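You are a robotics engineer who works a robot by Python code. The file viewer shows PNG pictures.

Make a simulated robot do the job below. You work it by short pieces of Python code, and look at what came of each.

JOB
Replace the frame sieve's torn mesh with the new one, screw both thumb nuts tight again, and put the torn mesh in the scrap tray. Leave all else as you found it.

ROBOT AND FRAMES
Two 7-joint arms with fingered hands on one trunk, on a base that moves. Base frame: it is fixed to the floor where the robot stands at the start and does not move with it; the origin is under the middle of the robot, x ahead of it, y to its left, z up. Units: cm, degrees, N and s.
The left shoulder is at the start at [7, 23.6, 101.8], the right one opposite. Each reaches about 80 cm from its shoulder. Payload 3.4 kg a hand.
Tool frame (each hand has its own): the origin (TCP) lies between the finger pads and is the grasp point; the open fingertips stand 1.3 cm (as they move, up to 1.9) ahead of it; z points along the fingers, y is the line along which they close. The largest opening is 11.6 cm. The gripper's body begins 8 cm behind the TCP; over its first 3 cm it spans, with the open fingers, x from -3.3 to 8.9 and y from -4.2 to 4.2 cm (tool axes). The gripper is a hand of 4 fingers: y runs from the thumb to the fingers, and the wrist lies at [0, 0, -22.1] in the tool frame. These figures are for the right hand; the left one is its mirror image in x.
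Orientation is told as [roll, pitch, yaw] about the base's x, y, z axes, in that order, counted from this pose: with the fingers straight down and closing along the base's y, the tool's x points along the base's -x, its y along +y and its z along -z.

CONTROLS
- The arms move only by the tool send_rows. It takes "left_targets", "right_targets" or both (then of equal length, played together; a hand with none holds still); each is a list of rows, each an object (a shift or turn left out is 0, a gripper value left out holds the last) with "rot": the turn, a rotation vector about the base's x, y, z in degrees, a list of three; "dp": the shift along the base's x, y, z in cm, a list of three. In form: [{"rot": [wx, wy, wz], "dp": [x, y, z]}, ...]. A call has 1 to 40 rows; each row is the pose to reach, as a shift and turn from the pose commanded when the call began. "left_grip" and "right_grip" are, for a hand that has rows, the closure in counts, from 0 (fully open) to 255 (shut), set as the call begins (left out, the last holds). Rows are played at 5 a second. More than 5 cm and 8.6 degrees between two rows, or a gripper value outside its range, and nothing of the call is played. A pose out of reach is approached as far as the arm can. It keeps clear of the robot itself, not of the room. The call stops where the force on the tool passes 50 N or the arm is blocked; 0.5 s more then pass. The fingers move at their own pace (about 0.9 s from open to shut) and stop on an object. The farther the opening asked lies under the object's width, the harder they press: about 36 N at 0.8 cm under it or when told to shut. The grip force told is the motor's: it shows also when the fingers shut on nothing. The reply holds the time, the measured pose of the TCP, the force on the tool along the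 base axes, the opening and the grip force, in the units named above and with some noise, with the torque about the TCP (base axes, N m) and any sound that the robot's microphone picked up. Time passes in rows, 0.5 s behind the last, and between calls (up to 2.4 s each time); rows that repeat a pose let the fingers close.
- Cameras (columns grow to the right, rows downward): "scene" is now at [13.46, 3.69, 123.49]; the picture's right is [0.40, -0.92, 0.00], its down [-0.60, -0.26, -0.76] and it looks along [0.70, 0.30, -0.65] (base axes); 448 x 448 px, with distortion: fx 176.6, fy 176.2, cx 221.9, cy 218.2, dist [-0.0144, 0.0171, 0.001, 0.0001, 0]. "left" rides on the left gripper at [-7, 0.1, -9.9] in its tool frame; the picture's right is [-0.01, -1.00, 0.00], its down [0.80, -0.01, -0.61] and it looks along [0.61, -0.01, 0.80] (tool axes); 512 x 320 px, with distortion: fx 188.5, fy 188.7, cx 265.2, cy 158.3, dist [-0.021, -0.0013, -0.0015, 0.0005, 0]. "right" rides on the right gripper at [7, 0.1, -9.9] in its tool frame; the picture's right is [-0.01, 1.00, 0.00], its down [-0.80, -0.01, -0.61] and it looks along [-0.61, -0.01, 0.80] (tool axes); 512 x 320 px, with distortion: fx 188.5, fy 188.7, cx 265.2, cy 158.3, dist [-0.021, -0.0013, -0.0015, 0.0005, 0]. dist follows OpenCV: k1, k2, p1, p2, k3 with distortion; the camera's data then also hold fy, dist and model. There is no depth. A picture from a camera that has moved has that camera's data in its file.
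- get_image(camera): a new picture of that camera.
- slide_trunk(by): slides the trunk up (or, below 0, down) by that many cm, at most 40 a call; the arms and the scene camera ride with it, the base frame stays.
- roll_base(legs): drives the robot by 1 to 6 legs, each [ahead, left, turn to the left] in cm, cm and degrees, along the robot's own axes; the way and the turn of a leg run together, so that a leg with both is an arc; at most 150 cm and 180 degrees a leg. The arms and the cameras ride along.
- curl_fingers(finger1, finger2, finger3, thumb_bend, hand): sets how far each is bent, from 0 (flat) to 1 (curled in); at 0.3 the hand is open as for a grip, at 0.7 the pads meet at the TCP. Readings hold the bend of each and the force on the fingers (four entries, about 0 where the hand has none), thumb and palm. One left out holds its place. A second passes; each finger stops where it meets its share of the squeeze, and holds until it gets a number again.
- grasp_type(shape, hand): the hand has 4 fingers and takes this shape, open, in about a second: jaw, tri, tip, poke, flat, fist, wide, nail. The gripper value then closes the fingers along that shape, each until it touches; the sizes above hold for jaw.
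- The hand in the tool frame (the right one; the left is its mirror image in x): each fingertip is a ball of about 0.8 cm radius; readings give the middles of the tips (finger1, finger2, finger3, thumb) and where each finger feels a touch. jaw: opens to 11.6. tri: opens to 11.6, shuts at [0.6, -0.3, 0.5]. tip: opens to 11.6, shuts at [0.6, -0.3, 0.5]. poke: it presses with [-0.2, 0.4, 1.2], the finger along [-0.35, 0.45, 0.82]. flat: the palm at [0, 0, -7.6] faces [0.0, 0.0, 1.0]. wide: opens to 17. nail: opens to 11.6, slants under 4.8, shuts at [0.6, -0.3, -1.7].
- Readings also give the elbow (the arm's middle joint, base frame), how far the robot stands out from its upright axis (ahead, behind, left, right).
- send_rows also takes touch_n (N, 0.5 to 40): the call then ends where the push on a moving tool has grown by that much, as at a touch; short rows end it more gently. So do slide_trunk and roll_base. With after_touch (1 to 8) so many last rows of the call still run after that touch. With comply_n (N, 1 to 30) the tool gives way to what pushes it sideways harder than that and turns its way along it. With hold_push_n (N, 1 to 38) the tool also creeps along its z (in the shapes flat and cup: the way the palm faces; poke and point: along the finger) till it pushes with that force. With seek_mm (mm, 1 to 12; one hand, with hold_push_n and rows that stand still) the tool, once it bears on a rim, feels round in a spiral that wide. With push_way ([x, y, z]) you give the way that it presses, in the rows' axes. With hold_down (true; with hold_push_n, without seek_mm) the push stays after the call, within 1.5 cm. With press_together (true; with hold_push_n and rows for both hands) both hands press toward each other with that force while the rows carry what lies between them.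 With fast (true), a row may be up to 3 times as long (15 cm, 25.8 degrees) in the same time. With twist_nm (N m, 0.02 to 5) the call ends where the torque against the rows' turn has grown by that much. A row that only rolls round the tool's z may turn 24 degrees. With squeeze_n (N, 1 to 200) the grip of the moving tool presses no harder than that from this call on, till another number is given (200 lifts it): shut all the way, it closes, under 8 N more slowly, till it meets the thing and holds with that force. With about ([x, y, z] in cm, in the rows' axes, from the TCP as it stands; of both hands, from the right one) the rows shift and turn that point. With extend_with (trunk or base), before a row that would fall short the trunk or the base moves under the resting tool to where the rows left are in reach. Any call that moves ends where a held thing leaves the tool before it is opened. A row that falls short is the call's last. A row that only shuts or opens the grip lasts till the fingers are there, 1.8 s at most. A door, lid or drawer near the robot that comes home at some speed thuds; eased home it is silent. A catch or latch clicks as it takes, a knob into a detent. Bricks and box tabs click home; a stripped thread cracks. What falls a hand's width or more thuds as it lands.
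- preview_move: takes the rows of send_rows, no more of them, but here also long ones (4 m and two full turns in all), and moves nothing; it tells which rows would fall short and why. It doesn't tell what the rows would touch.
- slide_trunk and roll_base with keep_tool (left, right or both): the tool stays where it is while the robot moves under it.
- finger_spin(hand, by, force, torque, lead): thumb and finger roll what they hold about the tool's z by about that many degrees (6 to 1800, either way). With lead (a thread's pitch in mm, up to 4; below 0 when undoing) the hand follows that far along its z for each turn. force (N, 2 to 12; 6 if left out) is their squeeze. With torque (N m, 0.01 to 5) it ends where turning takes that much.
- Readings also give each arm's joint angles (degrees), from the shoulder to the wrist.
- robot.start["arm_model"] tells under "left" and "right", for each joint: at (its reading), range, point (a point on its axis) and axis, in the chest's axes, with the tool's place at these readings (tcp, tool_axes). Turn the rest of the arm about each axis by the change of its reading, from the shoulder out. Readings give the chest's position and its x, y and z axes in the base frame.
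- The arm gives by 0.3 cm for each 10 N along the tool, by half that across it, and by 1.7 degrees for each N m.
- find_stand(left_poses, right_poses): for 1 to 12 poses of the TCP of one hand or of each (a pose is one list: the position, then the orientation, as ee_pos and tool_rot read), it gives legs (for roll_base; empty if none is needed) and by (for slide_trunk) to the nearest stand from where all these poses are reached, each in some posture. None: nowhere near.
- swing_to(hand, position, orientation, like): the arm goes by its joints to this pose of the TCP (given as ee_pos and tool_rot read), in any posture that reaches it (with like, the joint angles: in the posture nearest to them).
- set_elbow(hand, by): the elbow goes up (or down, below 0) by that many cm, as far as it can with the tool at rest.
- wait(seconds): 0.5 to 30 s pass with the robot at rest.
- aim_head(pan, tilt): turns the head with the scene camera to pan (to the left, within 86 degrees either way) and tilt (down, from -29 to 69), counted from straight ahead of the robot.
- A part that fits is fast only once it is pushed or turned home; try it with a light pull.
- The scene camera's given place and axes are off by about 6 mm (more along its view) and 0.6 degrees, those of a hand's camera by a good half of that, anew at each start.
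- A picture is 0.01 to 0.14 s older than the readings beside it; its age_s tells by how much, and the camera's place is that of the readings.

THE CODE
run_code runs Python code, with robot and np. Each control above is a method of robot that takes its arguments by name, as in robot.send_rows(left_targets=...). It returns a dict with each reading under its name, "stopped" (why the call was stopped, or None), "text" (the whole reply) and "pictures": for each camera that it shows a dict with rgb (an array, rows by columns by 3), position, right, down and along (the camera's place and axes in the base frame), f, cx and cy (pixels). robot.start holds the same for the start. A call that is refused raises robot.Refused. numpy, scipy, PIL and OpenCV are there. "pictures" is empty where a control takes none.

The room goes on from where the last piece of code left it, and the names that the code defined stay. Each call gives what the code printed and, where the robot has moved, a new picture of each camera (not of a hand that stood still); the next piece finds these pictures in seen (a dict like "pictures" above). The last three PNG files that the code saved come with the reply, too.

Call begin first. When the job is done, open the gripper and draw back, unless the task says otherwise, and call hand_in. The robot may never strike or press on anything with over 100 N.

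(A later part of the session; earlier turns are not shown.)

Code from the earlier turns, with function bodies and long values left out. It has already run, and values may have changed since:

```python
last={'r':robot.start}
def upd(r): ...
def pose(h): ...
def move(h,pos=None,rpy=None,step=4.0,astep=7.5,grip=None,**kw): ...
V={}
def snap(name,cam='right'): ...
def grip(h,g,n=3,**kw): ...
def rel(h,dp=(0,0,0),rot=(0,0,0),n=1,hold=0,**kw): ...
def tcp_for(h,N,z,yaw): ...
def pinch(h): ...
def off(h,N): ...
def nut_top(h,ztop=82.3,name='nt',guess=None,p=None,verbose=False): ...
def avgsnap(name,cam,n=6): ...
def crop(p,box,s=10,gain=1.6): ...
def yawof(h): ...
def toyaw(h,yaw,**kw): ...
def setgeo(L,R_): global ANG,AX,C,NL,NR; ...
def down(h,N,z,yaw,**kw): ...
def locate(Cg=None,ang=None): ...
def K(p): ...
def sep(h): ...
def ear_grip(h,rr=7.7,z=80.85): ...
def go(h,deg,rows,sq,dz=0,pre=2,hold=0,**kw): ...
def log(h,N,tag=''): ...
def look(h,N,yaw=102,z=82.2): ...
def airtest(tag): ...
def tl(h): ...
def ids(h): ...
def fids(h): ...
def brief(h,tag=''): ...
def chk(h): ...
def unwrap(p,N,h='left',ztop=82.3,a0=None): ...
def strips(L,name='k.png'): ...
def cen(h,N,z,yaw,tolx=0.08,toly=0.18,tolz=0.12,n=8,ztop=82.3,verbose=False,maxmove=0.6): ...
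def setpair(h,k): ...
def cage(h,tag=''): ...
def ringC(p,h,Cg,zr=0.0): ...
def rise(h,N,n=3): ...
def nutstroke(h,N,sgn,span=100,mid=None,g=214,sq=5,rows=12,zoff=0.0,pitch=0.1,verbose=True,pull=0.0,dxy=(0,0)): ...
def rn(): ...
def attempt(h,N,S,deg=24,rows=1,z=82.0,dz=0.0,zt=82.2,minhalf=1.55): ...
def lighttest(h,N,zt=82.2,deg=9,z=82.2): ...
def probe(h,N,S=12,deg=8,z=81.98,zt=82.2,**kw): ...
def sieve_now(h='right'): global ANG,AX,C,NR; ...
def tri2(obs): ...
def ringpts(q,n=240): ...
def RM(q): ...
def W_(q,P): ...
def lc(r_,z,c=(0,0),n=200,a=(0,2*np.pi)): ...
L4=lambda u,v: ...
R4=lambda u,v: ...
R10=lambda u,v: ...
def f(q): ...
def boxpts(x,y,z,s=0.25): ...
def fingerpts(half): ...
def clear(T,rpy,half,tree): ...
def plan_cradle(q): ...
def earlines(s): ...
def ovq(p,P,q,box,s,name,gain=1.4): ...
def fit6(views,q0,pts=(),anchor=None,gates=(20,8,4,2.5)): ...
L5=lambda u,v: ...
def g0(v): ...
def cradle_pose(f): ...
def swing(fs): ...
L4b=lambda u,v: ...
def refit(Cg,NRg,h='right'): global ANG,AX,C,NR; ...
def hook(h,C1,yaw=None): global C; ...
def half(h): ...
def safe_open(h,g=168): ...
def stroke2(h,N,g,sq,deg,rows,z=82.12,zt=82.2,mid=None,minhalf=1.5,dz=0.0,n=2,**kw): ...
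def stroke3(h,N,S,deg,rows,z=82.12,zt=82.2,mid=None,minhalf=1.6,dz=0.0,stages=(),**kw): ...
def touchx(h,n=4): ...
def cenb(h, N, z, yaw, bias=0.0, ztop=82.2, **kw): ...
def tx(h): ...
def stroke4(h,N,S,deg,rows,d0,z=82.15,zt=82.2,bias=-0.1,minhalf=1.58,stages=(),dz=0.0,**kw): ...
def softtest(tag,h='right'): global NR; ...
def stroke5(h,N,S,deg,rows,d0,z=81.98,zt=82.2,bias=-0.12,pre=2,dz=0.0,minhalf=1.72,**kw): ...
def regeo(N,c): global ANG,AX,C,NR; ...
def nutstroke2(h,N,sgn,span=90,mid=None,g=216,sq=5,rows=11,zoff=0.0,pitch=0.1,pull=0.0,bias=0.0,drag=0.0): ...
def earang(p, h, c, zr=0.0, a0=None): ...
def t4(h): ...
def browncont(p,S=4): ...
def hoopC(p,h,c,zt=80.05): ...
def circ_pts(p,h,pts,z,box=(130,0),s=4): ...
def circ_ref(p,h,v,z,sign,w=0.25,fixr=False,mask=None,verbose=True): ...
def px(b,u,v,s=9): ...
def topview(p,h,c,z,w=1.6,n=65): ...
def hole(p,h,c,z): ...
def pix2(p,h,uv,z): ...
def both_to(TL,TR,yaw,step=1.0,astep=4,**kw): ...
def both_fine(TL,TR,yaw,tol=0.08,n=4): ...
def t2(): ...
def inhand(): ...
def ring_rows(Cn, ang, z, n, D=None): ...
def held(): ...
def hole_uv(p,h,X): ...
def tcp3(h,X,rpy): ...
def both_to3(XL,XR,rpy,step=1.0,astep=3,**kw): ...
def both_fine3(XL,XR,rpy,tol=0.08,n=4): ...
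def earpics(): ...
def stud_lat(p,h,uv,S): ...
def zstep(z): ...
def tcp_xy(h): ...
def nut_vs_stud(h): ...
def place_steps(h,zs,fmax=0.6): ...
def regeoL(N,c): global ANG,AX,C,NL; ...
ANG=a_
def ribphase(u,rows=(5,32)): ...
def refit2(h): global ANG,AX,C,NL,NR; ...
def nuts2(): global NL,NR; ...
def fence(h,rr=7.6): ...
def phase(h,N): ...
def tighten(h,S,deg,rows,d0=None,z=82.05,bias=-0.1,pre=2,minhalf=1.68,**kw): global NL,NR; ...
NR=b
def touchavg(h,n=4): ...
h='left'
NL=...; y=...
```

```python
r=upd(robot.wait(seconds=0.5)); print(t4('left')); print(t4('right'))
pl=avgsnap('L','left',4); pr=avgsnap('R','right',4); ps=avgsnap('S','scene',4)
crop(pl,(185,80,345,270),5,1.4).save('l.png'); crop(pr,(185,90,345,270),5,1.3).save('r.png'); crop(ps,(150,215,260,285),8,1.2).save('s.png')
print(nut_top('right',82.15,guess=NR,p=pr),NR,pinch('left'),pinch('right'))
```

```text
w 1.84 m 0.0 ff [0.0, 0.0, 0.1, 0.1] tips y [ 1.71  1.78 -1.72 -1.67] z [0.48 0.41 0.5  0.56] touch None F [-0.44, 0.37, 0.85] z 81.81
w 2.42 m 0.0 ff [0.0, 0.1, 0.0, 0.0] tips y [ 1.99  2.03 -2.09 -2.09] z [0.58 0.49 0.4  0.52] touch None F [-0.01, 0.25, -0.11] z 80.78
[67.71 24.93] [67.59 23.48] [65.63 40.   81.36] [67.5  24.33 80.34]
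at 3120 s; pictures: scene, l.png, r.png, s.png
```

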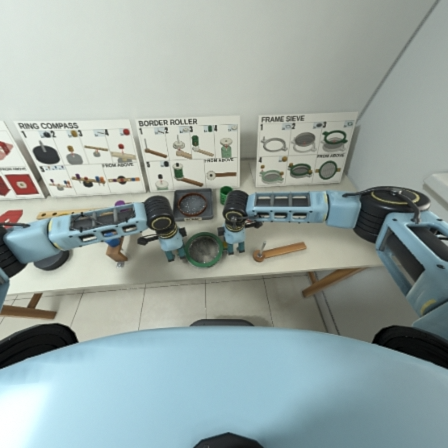

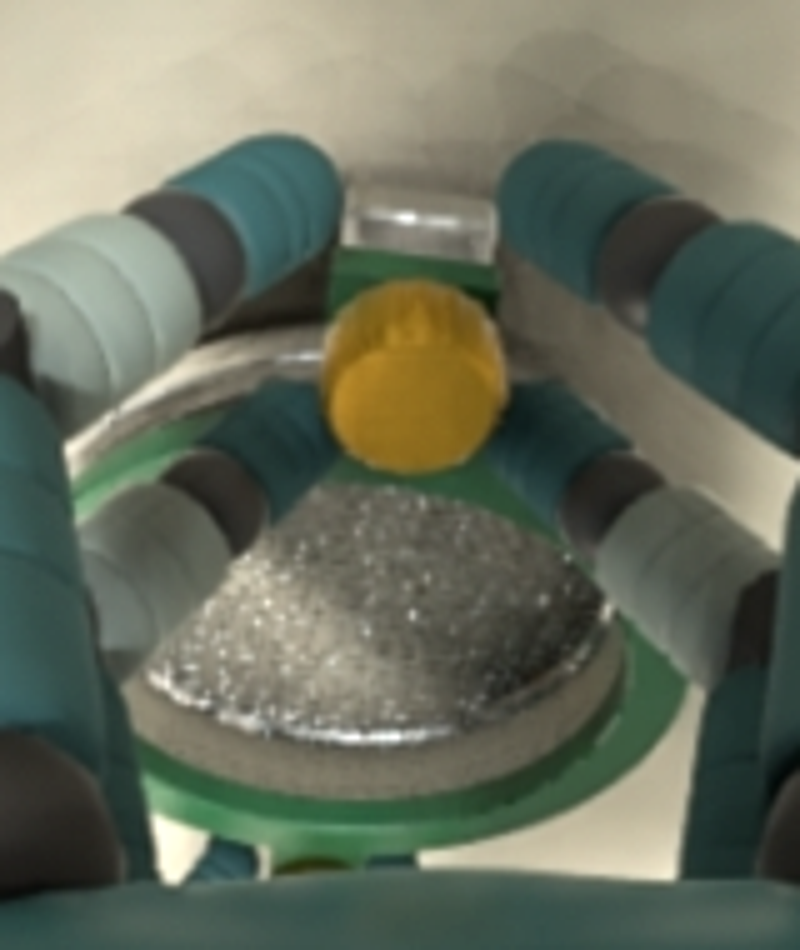

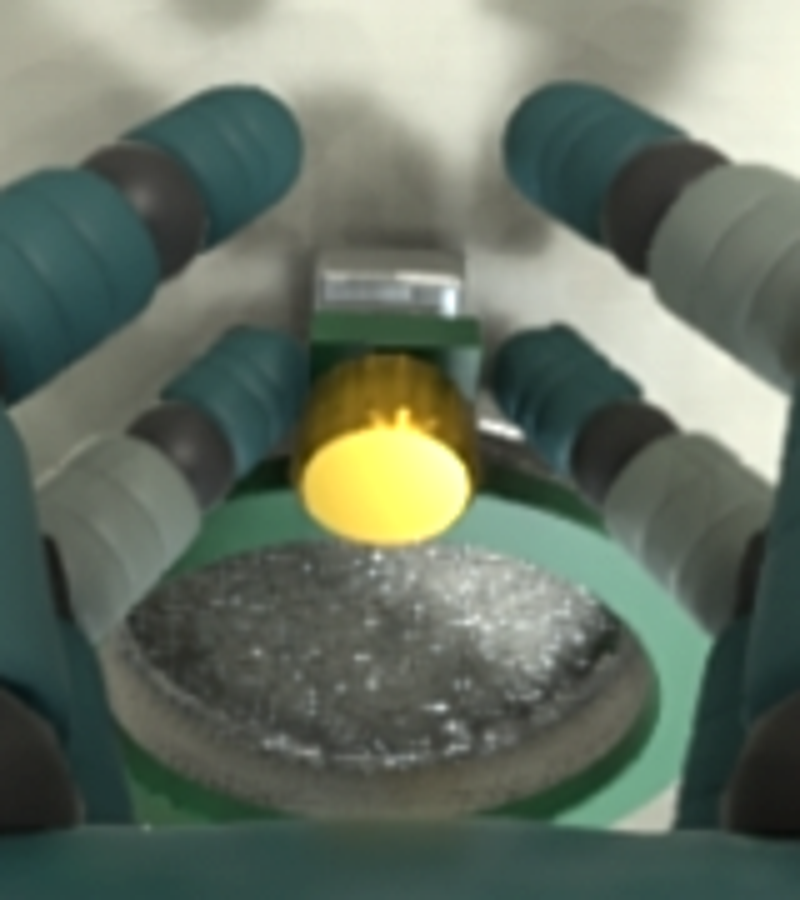

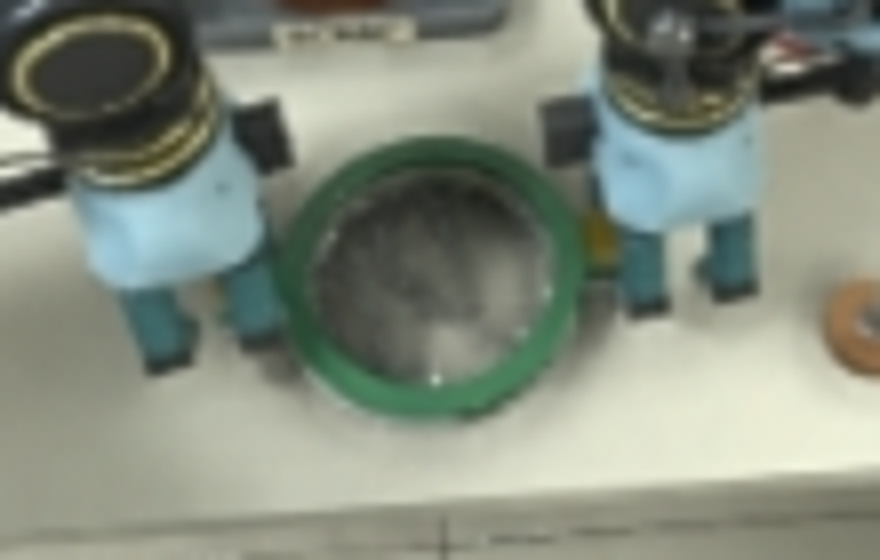

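```python
grip('left',168,n=2,squeeze_n=6); grip('right',168,n=2,squeeze_n=5)
rel('left',dp=(0,0,2.2),n=2); rel('right',dp=(0,0,3.0),n=3)
NR=np.array([67.71,24.93]); NL=np.array([65.3,41.3]); setgeo(NL,NR); y=90+ANG
move('left',tcp_for('left',NL,84,y),[0,0,y],step=1.5); move('right',tcp_for('right',NR,84,y),[0,0,y],step=1.5)
nuts2(); fence('left'); nuts2(); y=90+ANG; h='right'
down(h,NR,82.3,y); NR=cen(h,NR,82.2,y,ztop=82.15,maxmove=0.9); nuts2(); U=[]; print(phase(h,NR),phase(h,NR),ANG)
def test(h,d,z=81.9,bias=0.0,g=214,S=6,keep=False):
    global NL,NR
    N=NL if h=='left' else NR
    y=90+ANG+d; toyaw(h,y); N=cenb(h,N,z,y,bias,82.15,tolx=0.07,n=6)
    r=grip(h,g,n=1,squeeze_n=S); brief(h,f'd {d}'); n_=nut_top(h,82.15,guess=N); o=off(h,n_) if n_ is not None else None; print('     ',tx(h),o)
    assert half(h)>1.2
    ok=min(r[h+'_finger forces'][1:3])>1.2 and o is not None and abs(o[0]-bias)<0.25
    if not (keep and ok): grip(h,168,n=1,squeeze_n=6)
    assert n_ is not None
    if h=='left': NL=n_
    else: NR=n_
    return ok
for d in (10,0,10): test('right',d,bias=-0.12)
```

```text
C [66.5  33.11] ANG 8.374954622200313
C [66.49 32.77] ANG 7.892437117268533
  nuts [65.35 41.  ] [67.63 24.53] 16.63
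fence w 2.53 motor 0.1 ff [0.0, 0.0, 0.0, 0.0] half 2.04 tz [0.47 0.34] other 2.02 Ft [ 1.1  0.2 -0.1] Tz -0.03 z 80.82 yaw 98.0 
    None
C [66.56 32.74] ANG 7.959955090147034
  nuts [65.42 40.89] [67.7  24.59] 16.46
C [66.53 32.84] ANG 7.8546434781915195
  nuts [65.43 40.88] [67.64 24.8 ] 16.23
(9.2, 4.18) (9.4, 4.22) 7.8546434781915195
d 10 w 1.82 motor 0.1 ff [0.1, 0.0, 0.1, 0.1] half 1.84 tz [0.58 0.49] other 1.67 Ft [-0.7 -0.1 -0.2] Tz 0.0 z 81.87 yaw 107.8 
      None None
Traceback (most recent call last):
  File "code308", line 19, in <module>
    for d in (10,0,10): test('right',d,bias=-0.12)
                        ~~~~^^^^^^^^^^^^^^^^^^^^^^
  File "code308", line 15, in test
    assert n_ is not None
           ^^^^^^^^^^^^^^
AssertionError
at 3138 s; pictures: scene, right, left
```

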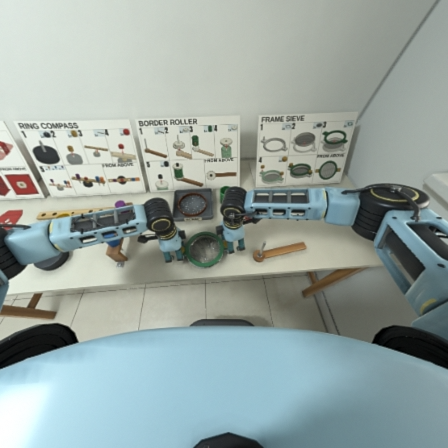

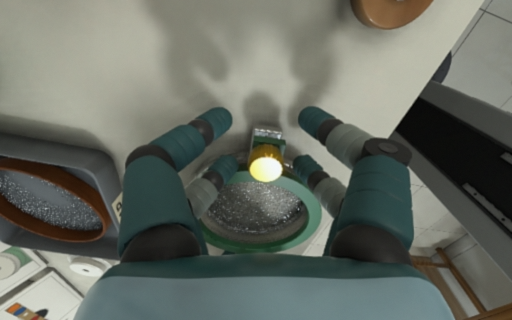

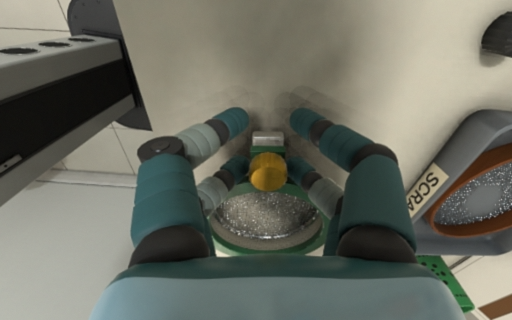

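```python
grip('left',168,n=2,squeeze_n=5); h='right'
toyaw(h,90+ANG); p=avgsnap('k',h,4); print(nut_top(h,82.15,guess=NR,p=p,verbose=True),NR,pinch(h))
crop(p,(215,110,315,220),6,1.2).save('a.png')
nuts2()
def test(h,d,z=81.9,bias=0.0,g=214,S=6,keep=False):
    global NL,NR
    N=NL if h=='left' else NR
    y=90+ANG+d; toyaw(h,y); N=cenb(h,N,z,y,bias,82.15,tolx=0.07,n=6)
    r=grip(h,g,n=1,squeeze_n=S); brief(h,f'd {d}'); V['t']=snap('t',h); n_=nut_top(h,82.15,guess=N,p=V['t']); o=off(h,n_) if n_ is not None else None; print('     ',tx(h),o)
    assert half(h)>1.2
    ok=min(r[h+'_finger forces'][1:3])>1.2 and o is not None and abs(o[0]-bias)<0.25
    if not (keep and ok):
        grip(h,168,n=1,squeeze_n=6); n_=findnut(h,N)
    if h=='left': NL=n_
    else: NR=n_
    return ok
def findnut(h,N):
    p=avgsnap('fn',h,2); R=pose(h)[1][:2,0]
    for s in (0,0.7,-0.7,1.4,-1.4,2.1,-2.1):
        n_=nut_top(h,82.15,guess=N+s*R,p=p)
        if n_ is not None:
            n2=nut_top(h,82.15,guess=n_,p=p)
            if n2 is not None and np.linalg.norm(n2-n_)<0.1: return n2
    raise RuntimeError('nut not found')
for d in (0,0,10): print(test('right',d,bias=-0.12))
```

```text
97 0.02069550324837488
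[67.78 24.57] [67.64 24.8 ] [67.52 24.77 81.34]
C [66.67 32.58] ANG 7.918576827569261
  nuts [65.56 40.58] [67.79 24.57] 16.17
d 0 w 1.8 motor 0.1 ff [0.0, 0.0, 1.4, 1.7] half 1.96 tz [0.59 0.5 ] other 1.75 Ft [ 0.5 -0.4 -0.4] Tz -0.03 z 81.89 yaw 98.0 
      [[0.17, -0.81, -0.1], [0.12, 0.65, 0.03]] [ 0.02 -0.08]
True
d 0 w 1.85 motor 0.1 ff [0.1, 0.1, 1.6, 1.5] half 1.88 tz [0.49 0.48] other 1.42 Ft [-0.4  0.  -1.5] Tz 0.01 z 81.89 yaw 98.0 
      [[0.08, -0.61, -0.01], [0.0, 0.7, -0.05]] [-0.17  0.01]
True
d 10 w 2.29 motor 5.5 ff [0.0, 0.0, 4.6, 4.0] half 1.90 tz [0.44 0.4 ] other 1.32 Ft [0.9 0.7 0.5] Tz 0.01 z 81.90 yaw 108.1 
      [[-0.02, -0.69, -0.05], [0.04, 0.48, 0.0]] [-0.16 -0.03]
True
at 3157 s; pictures: scene, right, left, a.png
```

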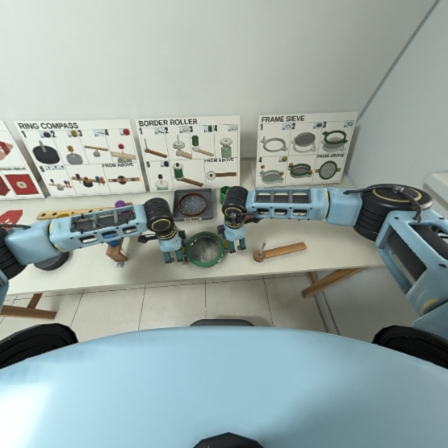

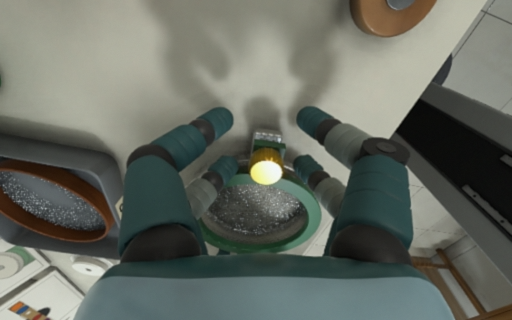

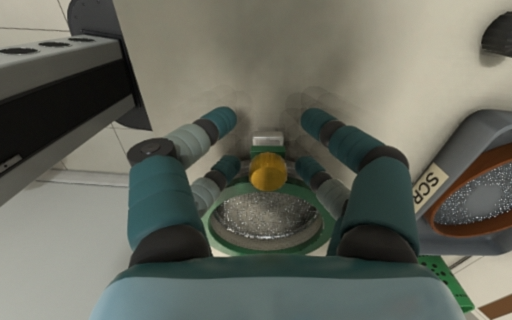

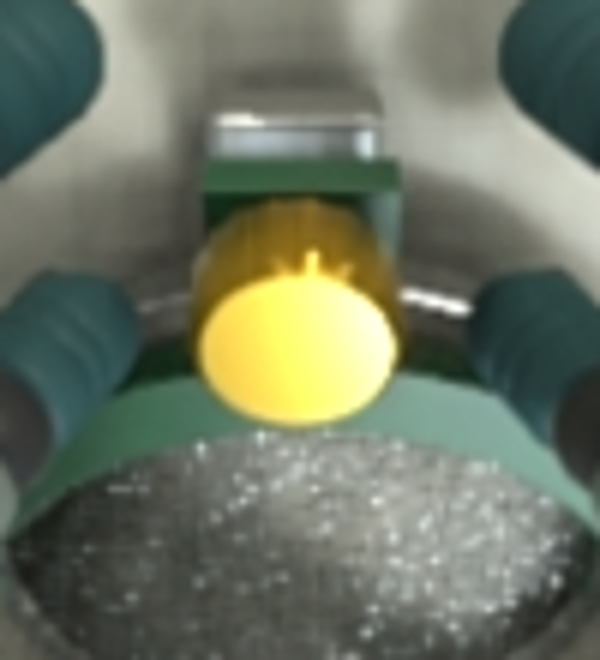

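```python
def tight2(h,S,deg,rows,d0=None,z=82.0,bias=-0.13,pre=2,**kw):
    global NL,NR
    d0=deg/2 if d0 is None else d0
    for k in range(3):
        ok=test(h,d0,z=z,bias=bias,g=217,S=7,keep=True)
        if ok: break
    if not ok: print('NO STROKE'); return
    y0=yawof(h); r=go(h,-deg,rows,S,pre=pre,**kw); V['t']=snap('t',h); brief(h,'  turned'); o='left' if h=='right' else 'right'
    print('     ',tx(h),'by',round(yawof(h)-y0,1),'T',r[h+'_wrist_torque'],'fence F',r[o+'_ft_force'],r[o+'_finger forces'][1:3],[l for l in r['text'].splitlines() if not l.startswith(('left','right','clock','trunk','robot','stands','chest','head'))])
    if half(h)<1.15: grip(h,255,n=1,squeeze_n=6); raise RuntimeError('tips off the nut')
    grip(h,168,n=1,squeeze_n=8); N=NL if h=='left' else NR
    n_=nut_top(h,82.15,guess=N,p=V['t']); print('      off at end',None if n_ is None else off(h,n_))
    N=findnut(h,N); rel(h,dp=(0,0,0.15),n=1)
    if h=='left': NL=N
    else: NR=N
    nuts2(); mid=90+ANG; toyaw(h,mid); N=cen(h,N,82.2,mid,ztop=82.15,maxmove=0.9)
    if h=='left': NL=N
    else: NR=N
    nuts2(); print('  phase',phase(h,NL if h=='left' else NR),phase(h,NL if h=='left' else NR))
h='right'; toyaw(h,90+ANG); NR=cen(h,NR,82.2,90+ANG,ztop=82.15,maxmove=0.9); nuts2(); U=[]; print(phase(h,NR),phase(h,NR))
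tight2('right',14,32,4,twist_nm=0.3)
strips([u*0.8 for u in U])
```

```text
C [66.72 32.56] ANG 8.322770068077746
  nuts [65.55 40.58] [67.89 24.55] 16.2
(9.2, 3.93) (9.5, 3.92)
d 16.0 w 1.72 motor 0.0 ff [0.0, 0.0, 2.5, 2.1] half 2.00 tz [0.46 0.46] other 1.67 Ft [ 0.8  0.9 -0.9] Tz 0.05 z 82.05 yaw 114.6 
      [[-0.07, -0.82, 0.08], [0.03, 0.75, 0.08]] [-0.07  0.04]
  turned w 0.03 motor 0.0 ff [0.1, 0.0, 0.8, 0.1] half 0.85 tz [0.42 0.24] other 0.62 Ft [ 3.5 -1.5 -2. ] Tz -0.02 z 82.21 yaw 82.1 
      [[-0.22, 0.94, -0.35], None] by -32.5 T [0.16, 0.03, -0.02] fence F [-0.1, 2.7, 0.2] [0.1, 0.0] ['stops so far: 2, the hardest at 88 N']
Traceback (most recent call last):
  File "code310", line 21, in <module>
    tight2('right',14,32,4,twist_nm=0.3)
    ~~~~~~^^^^^^^^^^^^^^^^^^^^^^^^^^^^^^
  File "code310", line 10, in tight2
    if half(h)<1.15: grip(h,255,n=1,squeeze_n=6); raise RuntimeError('tips off the nut')
                                                  ^^^^^^^^^^^^^^^^^^^^^^^^^^^^^^^^^^^^^^
RuntimeError: tips off the nut
at 3169 s; pictures: scene, right
```

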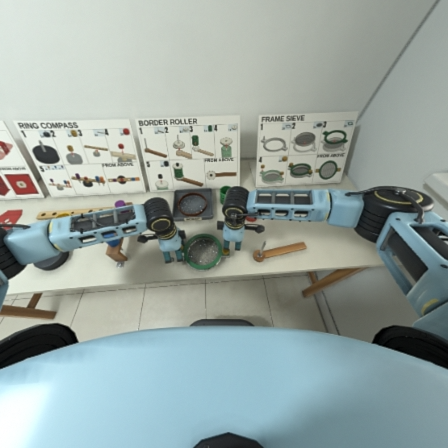

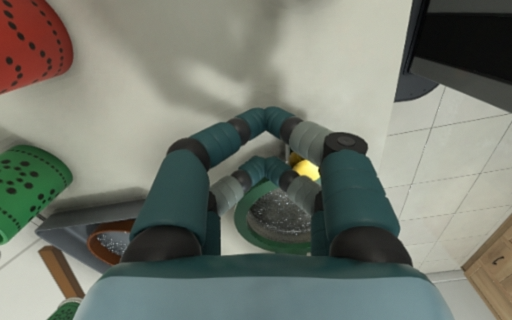

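```python
print(t4('right')); print(t4('left'))
crop(V['t'],(200,90,360,270),5,1.3).save('t.png')
r=rel('right',dp=(0,0,3),n=4,touch_n=6); print(r['stopped'],t4('right'))
grip('right',168,n=2,squeeze_n=6)
pl=avgsnap('L','left',4); pr=avgsnap('R','right',4)
crop(pl,(185,80,345,270),5,1.4).save('l.png'); crop(pr,(185,70,365,260),5,1.3).save('r.png')
```

```text
w 0.03 m 6.8 ff [0.0, 0.1, 0.1, 0.0] tips y [ 0.41  0.37 -0.56 -0.53] z [0.46 0.32 0.27 0.46] touch None F [1.28, -3.12, 2.35] z 82.03
w 3.81 m 0.0 ff [0.0, 0.0, 0.0, 0.0] tips y [ 2.74  2.75 -2.85 -2.62] z [0.5  0.54 0.54 0.48] touch None F [-0.6, 2.9, -0.1] z 80.99
None w 0.03 m 6.3 ff [0.1, 0.0, 0.0, 0.1] tips y [ 0.49  0.48 -0.48 -0.29] z [0.53 0.34 0.35 0.36] touch None F [0.3, -0.8, -1.2] z 85.19
at 3172 s; pictures: scene, right, t.png, l.png, r.png
```

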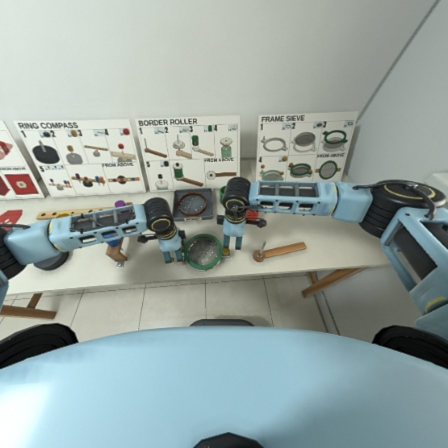

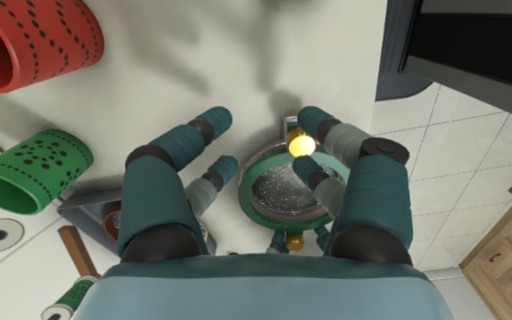

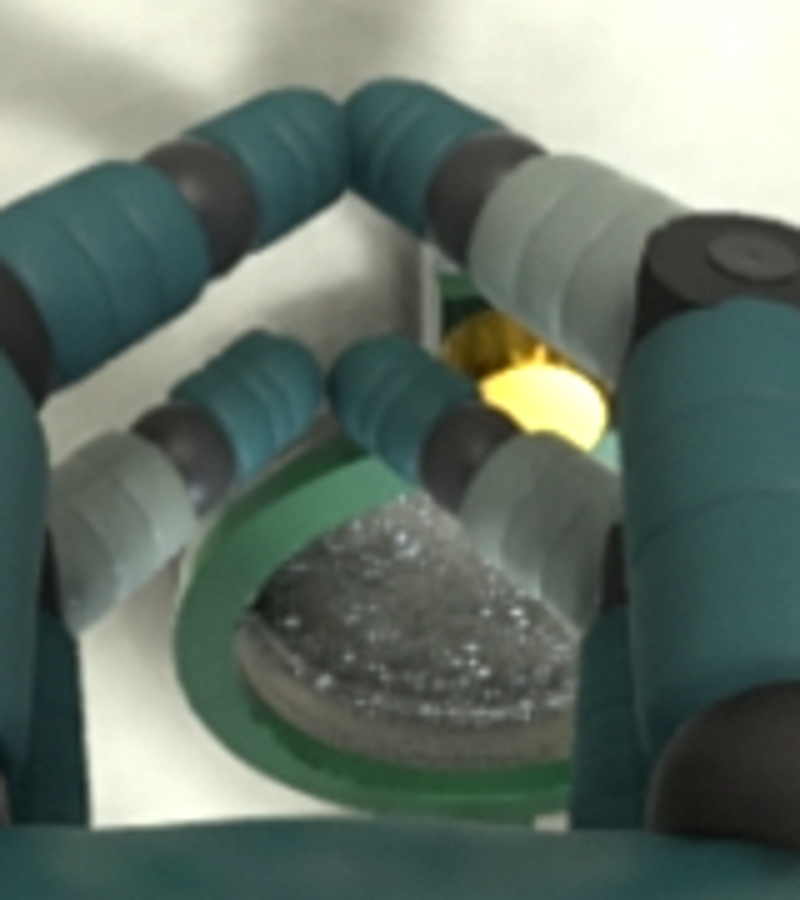

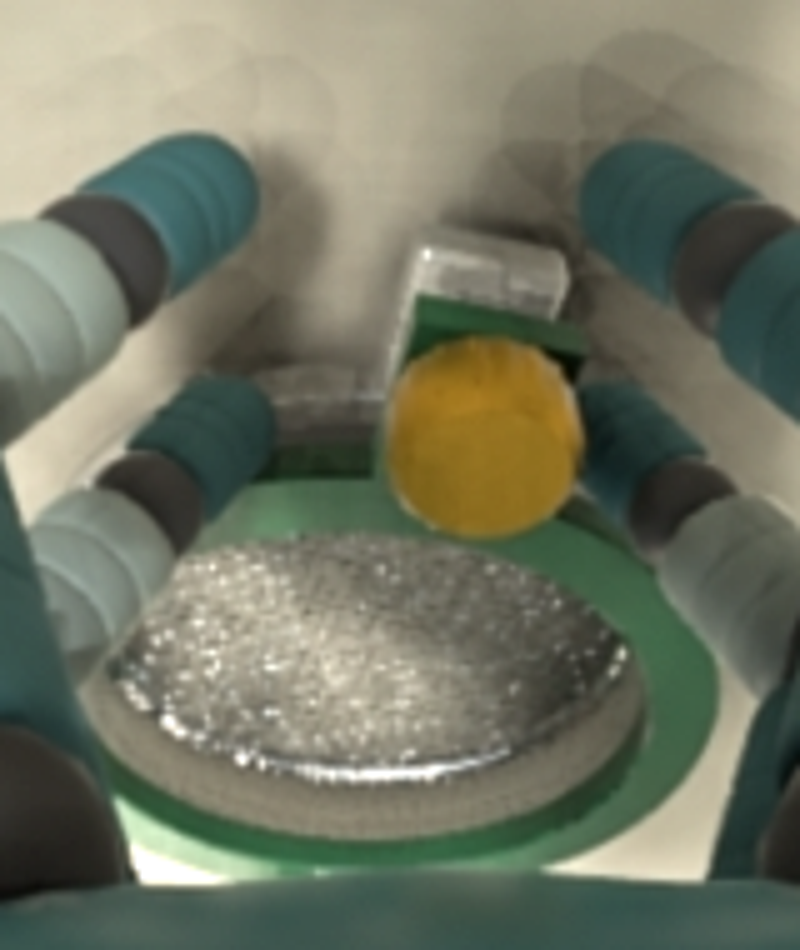

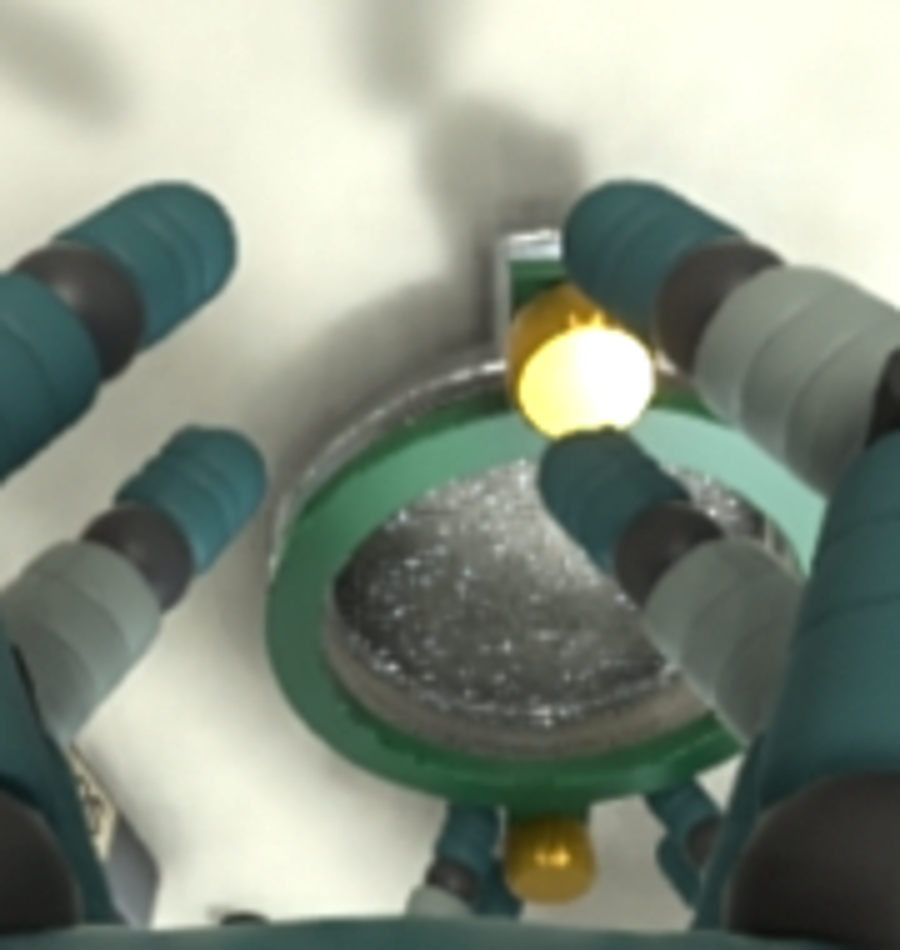

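```python
rel('left',dp=(0,0,3.3),n=3)
g=np.array(pix2(pr,'right',(302,146),82.15)).ravel()[:2]; NR=nut_top('right',82.15,guess=g,p=pr); print(g,NR)
g=np.array(pix2(pl,'left',(282,173),82.15)).ravel()[:2]; NL=nut_top('left',82.15,guess=g,p=pl); print(g,NL)
setgeo(NL,NR); y=90+ANG
move('right',tcp_for('right',NR,84,y),[0,0,y],step=1.5); move('left',tcp_for('left',NL,84,y),[0,0,y],step=1.5); nuts2(); y=90+ANG
for h in ('right','left'):
    N=NL if h=='left' else NR; down(h,N,82.3,y); N=cen(h,N,82.2,y,ztop=82.15,maxmove=0.9)
nuts2()
print('R',phase('right',NR),phase('right',NR)); print('L',phase('left',NL),phase('left',NL)); strips([u*0.8 for u in U])
```

```text
[64.98 24.75] [65.09 24.58]
[66.41 41.39] [66.47 41.15]
C [65.78 32.87] ANG -4.7560292197113325
C [65.63 32.97] ANG -4.288334758935755
  nuts [66.24 41.15] [65.02 24.79] 16.41
C [65.66 33.01] ANG -4.660093425411911
  nuts [66.33 41.15] [65.   24.88] 16.32
R (13.1, 5.1) (13.0, 5.1)
L (2.1, 0.36) (1.9, 0.37)
at 3178 s; pictures: scene, right, left, k.png
```

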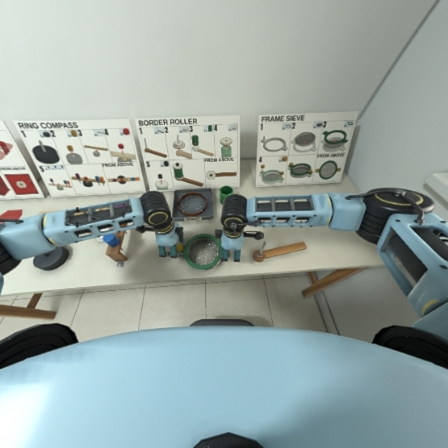

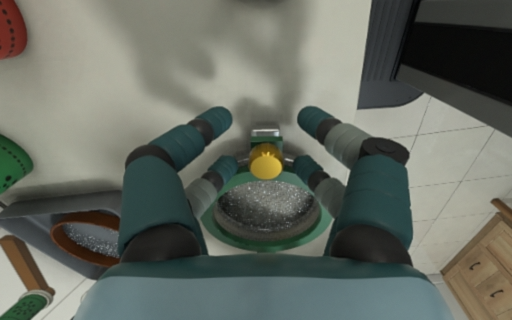

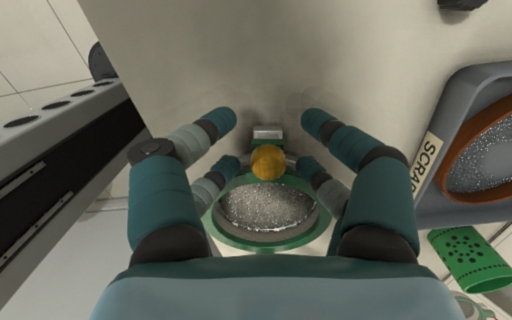

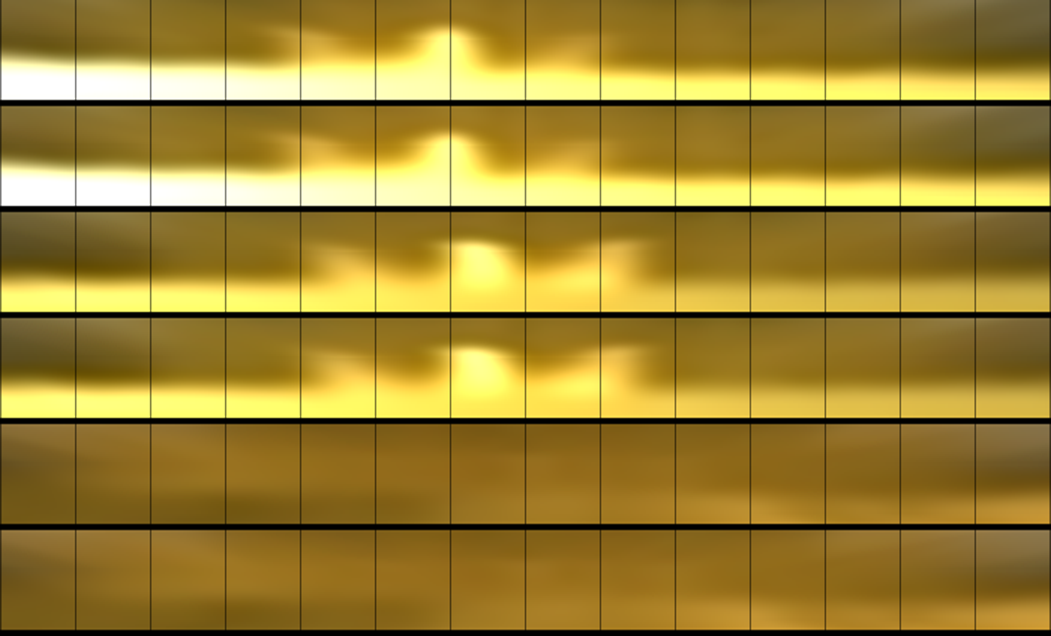

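```python
y=90+ANG
NL=cenb('left',NL,81.95,y,0.05,82.15,tolx=0.07,n=6)
ok=test('right',0,z=81.95,bias=-0.13,g=216,S=6,keep=True); print(ok)
if ok:
    r=grip('left',216,n=1,squeeze_n=6); brief('left','L'); brief('right','R'); print(tx('left'),tx('right'))
    for i in range(2):
        r=upd(robot.wait(seconds=0.5)); brief('left','L'); brief('right','R'); print(tx('left'),tx('right'))
    a=nut_top('left',82.15,guess=NL); b=nut_top('right',82.15,guess=NR); print(None if a is None else off('left',a),None if b is None else off('right',b))
```

```text
d 0 w 2.04 motor 6.2 ff [0.0, 0.0, 4.2, 4.6] half 1.91 tz [0.39 0.4 ] other 1.32 Ft [ 0.7 -0.9  0. ] Tz -0.03 z 81.86 yaw 85.4 
      [[0.06, -0.67, -0.05], [-0.03, 0.52, 0.01]] [-0.07  0.12]
True
L w 2.08 motor 6.4 ff [0.1, 0.1, 5.3, 5.0] half 1.85 tz [0.46 0.42] other 1.24 Ft [0.3 0.1 1.7] Tz 0.02 z 81.92 yaw 85.6 
R w 2.04 motor 6.5 ff [0.1, 0.1, 4.5, 4.6] half 1.85 tz [0.39 0.37] other 1.16 Ft [0.7 0.1 0.9] Tz -0.03 z 81.87 yaw 85.4 
[[-0.15, -0.66, 0.07], [-0.03, 0.58, 0.05]] [[0.17, -0.68, -0.01], [-0.06, 0.45, -0.07]]
L w 2.09 motor 5.9 ff [0.1, 0.1, 5.3, 5.0] half 1.85 tz [0.46 0.42] other 1.21 Ft [0.4 0.2 1.8] Tz -0.02 z 81.92 yaw 85.6 
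R w 2.04 motor 6.6 ff [0.0, 0.0, 4.6, 4.7] half 1.85 tz [0.39 0.37] other 1.16 Ft [-0.3 -0.5  1.1] Tz 0.0 z 81.87 yaw 85.4 
[[-0.23, -0.66, 0.09], [-0.06, 0.61, 0.08]] [[0.1, -0.64, 0.04], [-0.07, 0.55, -0.01]]
L w 2.09 motor 6.0 ff [0.0, 0.0, 5.3, 5.0] half 1.85 tz [0.46 0.42] other 1.21 Ft [-0.2  0.2  0. ] Tz -0.01 z 81.92 yaw 85.6 
R w 2.04 motor 6.3 ff [0.1, 0.1, 4.7, 4.6] half 1.85 tz [0.39 0.37] other 1.16 Ft [1.  0.3 1.1] Tz -0.01 z 81.87 yaw 85.4 
[[-0.17, -0.69, 0.06], [-0.05, 0.58, 0.03]] [[0.07, -0.65, -0.02], [-0.07, 0.49, 0.05]]
[ 0.13 -0.07] [-0.07  0.13]
at 3183 s; pictures: scene, right, left
```

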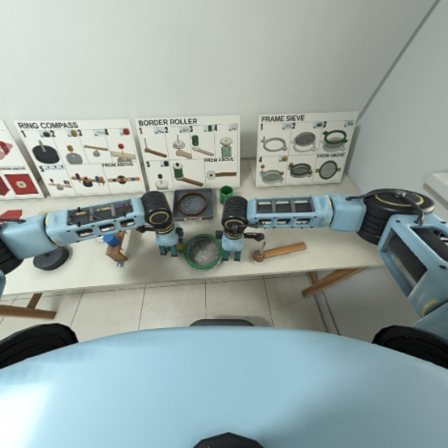

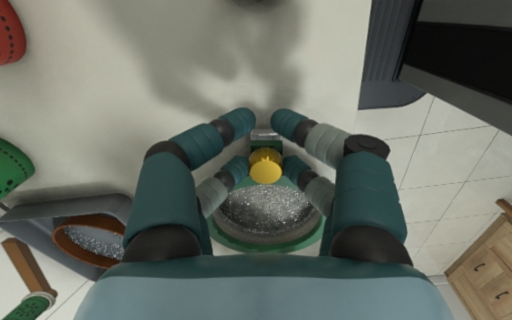

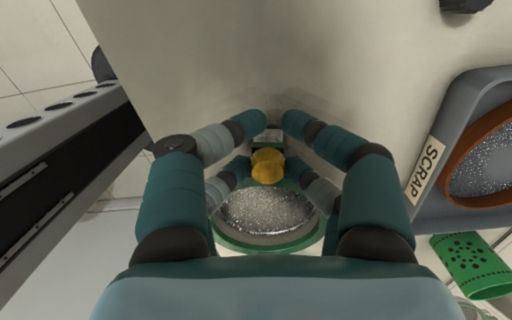

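```python
n=8; rr=[{'dp':[2.2*(i+1)/n,-2.0*(i+1)/n,0]} for i in range(n)]
r=upd(robot.send_rows(left_targets=rr,right_targets=rr)); brief('left','L'); brief('right','R'); print(tx('left'),tx('right'))
assert half('left')>1.2 and half('right')>1.2
upd(robot.send_rows(left_targets=[{'dp':[0,0,0]}],right_targets=[{'dp':[0,0,0]}],left_grip=168,right_grip=168,squeeze_n=6))
NL=findnut('left',pinch('left')[:2]); NR=findnut('right',pinch('right')[:2]); setgeo(NL,NR); nuts2()
def phases():
    global NL,NR
    y=90+ANG
    toyaw('left',y); toyaw('right',y)
    NL=cen('left',NL,82.2,y,ztop=82.15,maxmove=0.9); NR=cen('right',NR,82.2,y,ztop=82.15,maxmove=0.9); nuts2()
    print('  PH R',phase('right',NR),'L',phase('left',NL))
U=[]; phases()
```

```text
L w 2.09 motor 6.3 ff [0.0, 0.0, 5.2, 5.1] half 1.85 tz [0.46 0.42] other 1.21 Ft [0.1 1.1 1. ] Tz 0.02 z 82.04 yaw 85.6 
R w 2.07 motor 5.9 ff [0.0, 0.0, 5.3, 4.9] half 1.85 tz [0.39 0.37] other 1.16 Ft [ 0.2 -0.   1.3] Tz 0.0 z 81.86 yaw 85.4 
[[-0.18, -0.65, 0.04], [0.02, 0.5, 0.11]] [[0.1, -0.7, 0.0], [-0.02, 0.61, 0.05]]
C [67.92 31.04] ANG -5.220634641179893
C [67.92 31.04] ANG -5.209540945165452
  nuts [68.67 39.2 ] [67.18 22.89] 16.38
C [67.96 31.13] ANG -4.327768832633975
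  nuts [68.58 39.26] [67.35 22.99] 16.32
  PH R (12.3, 5.03) L (14.6, 0.28)
at 3187 s; pictures: scene, right, left
```

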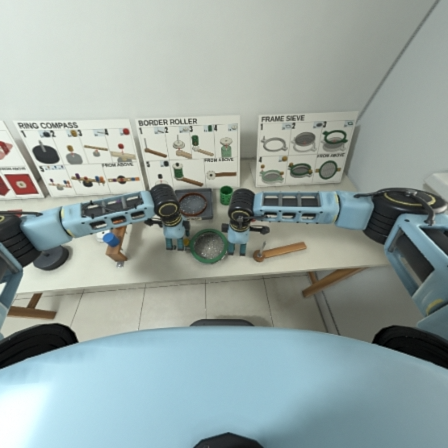

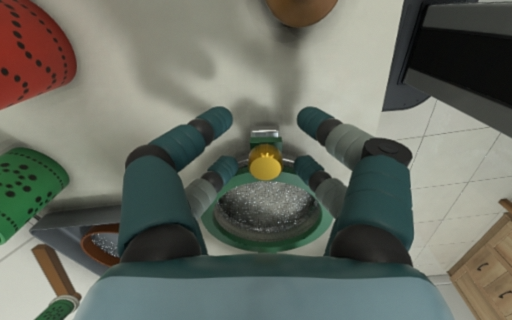

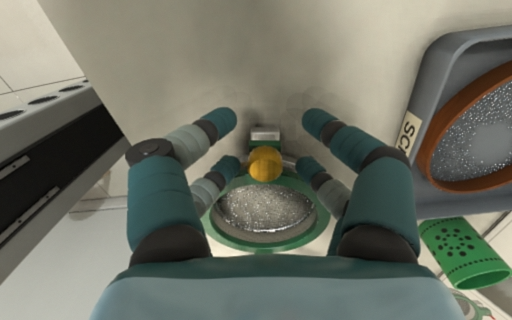

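```python
BIAS={'left':0.05,'right':-0.12}
def oth(h): return 'left' if h=='right' else 'right'
def NN(h): return NL if h=='left' else NR
def setN(h,N):
    global NL,NR
    if h=='left': NL=N
    else: NR=N
def nuttorque(h):
    r=last['r']; F=np.array(r.get(h+'_mean force') or r[h+'_ft_force']); T=r[h+'_wrist_torque'][2]; d=(tcp_xy(h)-pose(h)[0][:2])/100
    o=oth(h); Fo=np.array(r.get(o+'_mean force') or r[o+'_ft_force']); e=(tcp_xy(o)-tcp_xy(h))/100
    return round(T-(d[0]*F[1]-d[1]*F[0]),3), round(-(e[0]*Fo[1]-e[1]*Fo[0])-r[o+'_wrist_torque'][2],3)
def sensed(h,m=1.2): return min(last['r'][h+'_finger forces'][1:3])>m and half(h)>1.3
def openboth():
    for h in ('left','right'):
        if half(h)<1.15: raise RuntimeError('tips off the nut '+h)
    upd(robot.send_rows(left_targets=[{'dp':[0,0,0]}],right_targets=[{'dp':[0,0,0]}],left_grip=168,right_grip=168,squeeze_n=6))
def prep(h,d0,z=81.98,Sh=7):
    o=oth(h); y=90+ANG; toyaw(o,y); toyaw(h,y+d0)
    setN(o,cenb(o,NN(o),z-0.03,y,BIAS[o],82.15,tolx=0.07,n=6)); setN(h,cenb(h,NN(h),z,y+d0,BIAS[h],82.15,tolx=0.06,n=7))
    grip(h,217,n=1,squeeze_n=6); grip(o,219,n=1,squeeze_n=Sh)
    brief(h,' turner'); brief(o,' holder'); print('     ',tx(h),tx(o))
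    return sensed(h) and sensed(o)
def other_lines(r): return [l for l in r['text'].splitlines() if not l.startswith(('left','right','clock','trunk','robot','stands','chest','head','stops so'))]
def tight3(h,S,deg,rows,d0=None,pre=2,hold=0,Sh=7,z=81.98,**kw):
    o=oth(h); d0=deg/2 if d0 is None else d0
    if prep(h,d0,z,Sh):
        y0=yawof(h); r=go(h,-deg,rows,S,pre=pre,hold=hold,**kw); V['t']=snap('t',h); V['to']=snap('to',o); brief(h,' turned'); brief(o,' holder')
        print('     ',tx(h),tx(o),'by',round(yawof(h)-y0,1),'TORQUE',nuttorque(h),other_lines(r))
        offs=[(k,pose(k),V[n]) for k,n in ((h,'t'),(o,'to'))]
    else: print('NO STROKE')
    openboth()
    for k in (h,o): setN(k,findnut(k,NN(k)))
    setgeo(NL,NR); nuts2(); phases()
tight3('right',10,25,5,twist_nm=0.3)
```

```text
turner w 1.74 motor 0.0 ff [0.0, 0.0, 5.3, 6.1] half 1.92 tz [0.56 0.46] other 1.70 Ft [ 0.3 -1.3 -0.1] Tz 0.0 z 81.98 yaw 98.0 
 holder w 1.9 motor 7.2 ff [0.0, 0.1, 5.4, 5.7] half 1.90 tz [0.38 0.41] other 1.08 Ft [ 0.1 -1.1  0.7] Tz 0.04 z 81.91 yaw 85.7 
      [[0.0, -0.72, -0.02], [0.12, 0.56, 0.0]] [[-0.05, -0.57, -0.03], [0.01, 0.5, -0.02]]
 turned w 0.61 motor 10.6 ff [0.0, 0.1, 10.7, 9.5] half 1.77 tz [0.44 0.48] other 0.53 Ft [0.9 1.5 1.3] Tz 0.19 z 82.07 yaw 73.4 
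 holder w 1.92 motor 6.0 ff [0.0, 0.0, 5.3, 6.1] half 1.90 tz [0.38 0.41] other 1.08 Ft [-0.4 -0.7  0.2] Tz 0.02 z 81.91 yaw 85.7 
      [[0.0, -0.51, 0.1], [0.1, 0.56, 0.06]] [[0.03, -0.62, 0.04], [-0.04, 0.63, 0.03]] by -24.6 TORQUE (np.float64(0.161), np.float64(0.09)) []
C [67.99 31.11] ANG -5.473645185014277
C [67.99 31.11] ANG -5.475844064720103
  nuts [68.77 39.22] [67.22 23.  ] 16.29
C [67.89 31.15] ANG -5.144959697683441
  nuts [68.62 39.32] [67.15 22.97] 16.41
  PH R (11.3, 4.87) L (17.7, 0.12)
at 3203 s; pictures: scene
```

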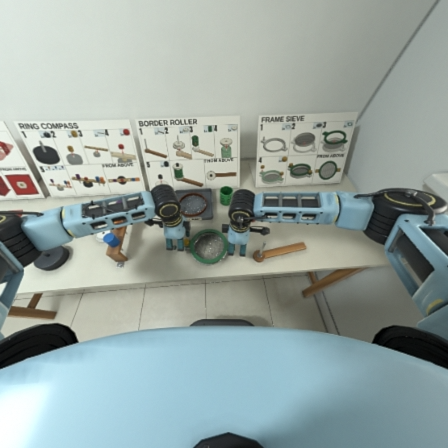

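```python
tight3('right',17,14,4,twist_nm=0.45)
strips([u*0.8 for u in U[0::2]])
```

```text
turner w 2.19 motor 5.4 ff [0.0, 0.1, 5.2, 5.1] half 1.84 tz [0.41 0.38] other 1.19 Ft [-0.1 -0.3  1.7] Tz 0.01 z 82.10 yaw 91.7 
 holder w 1.93 motor 6.7 ff [0.1, 0.0, 5.8, 6.1] half 1.82 tz [0.32 0.44] other 0.92 Ft [ 0.7 -0.2  0.8] Tz 0.02 z 81.95 yaw 84.9 
      [[0.1, -0.59, -0.09], [-0.17, 0.64, 0.05]] [[-0.13, -0.45, 0.02], [-0.06, 0.54, -0.03]]
 turned w 1.85 motor 17.1 ff [0.1, 0.1, 14.8, 13.8] half 1.81 tz [0.39 0.3 ] other 0.57 Ft [-1.4  0.6  1.1] Tz 0.12 z 82.06 yaw 78.4 
 holder w 1.93 motor 7.3 ff [0.0, 0.0, 5.5, 5.9] half 1.89 tz [0.36 0.44] other 0.92 Ft [ 0.8 -0.1  0.6] Tz 0.02 z 81.96 yaw 84.9 
      [[0.04, -0.54, -0.04], [0.12, 0.5, 0.12]] [[-0.09, -0.63, 0.04], [-0.1, 0.48, 0.0]] by -13.3 TORQUE (np.float64(0.109), np.float64(-0.008)) []
C [67.91 31.1 ] ANG -5.3881505302283905
C [67.91 31.1 ] ANG -5.367903654401918
  nuts [68.68 39.25] [67.14 22.94] 16.38
C [67.9  31.01] ANG -5.538241791947038
  nuts [68.69 39.21] [67.1  22.81] 16.48
  PH R (11.8, 4.38) L (16.5, 0.18)
at 3222 s; pictures: scene, k.png
```

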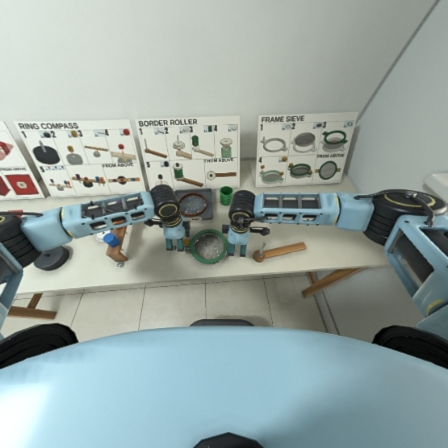

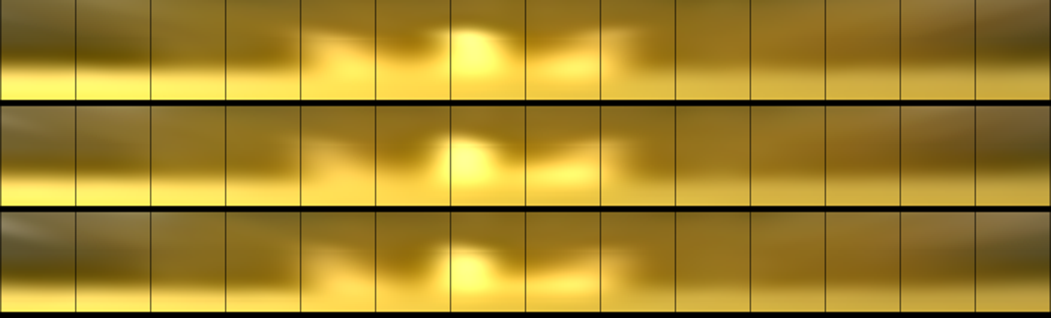

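```python
tight3('right',20,44,7,d0=24,twist_nm=0.45,Sh=9)
strips([u*0.8 for u in U[0::2]])
crop(V['t'],(205,110,325,220),s=6,gain=1.2).save('t.png')
```

```text
turner w 1.82 motor 0.0 ff [0.1, 0.0, 4.9, 3.7] half 1.88 tz [0.44 0.51] other 1.64 Ft [ 0.   1.8 -1.6] Tz 0.03 z 82.06 yaw 108.3 
 holder w 1.82 motor 0.0 ff [0.0, 0.0, 7.2, 7.8] half 1.83 tz [0.5  0.44] other 0.80 Ft [-0.4 -1.3  0.2] Tz 0.05 z 81.87 yaw 84.5 
      [[-0.02, -0.69, 0.17], [0.0, 0.58, -0.02]] [[-0.14, -0.67, -0.12], [-0.16, 0.57, 0.02]]
 turned w 0.67 motor 20.6 ff [0.0, 0.0, 21.4, 19.5] half 1.75 tz [0.43 0.4 ] other 0.47 Ft [-0.9  1.9  1.3] Tz 0.29 z 82.04 yaw 64.9 
 holder w 1.57 motor 0.1 ff [0.0, 0.0, 14.7, 16.0] half 1.73 tz [0.52 0.5 ] other 1.63 Ft [-0.  -1.1  0. ] Tz 0.05 z 81.91 yaw 84.5 
      [[-0.07, -0.43, -0.07], [0.14, 0.46, 0.01]] [[-0.02, -0.5, -0.02], [-0.07, 0.49, 0.02]] by -43.4 TORQUE (np.float64(0.255), np.float64(0.131)) []
C [67.88 31.16] ANG -5.77939013392674
C [67.89 31.16] ANG -5.775035827351543
  nuts [68.71 39.28] [67.06 23.04] 16.32
C [67.77 31.07] ANG -5.766015436993912
  nuts [68.59 39.27] [66.94 22.88] 16.47
  PH R (16.3, 4.66) L (15.8, 0.46)
at 3242 s; pictures: scene, k.png, t.png
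```

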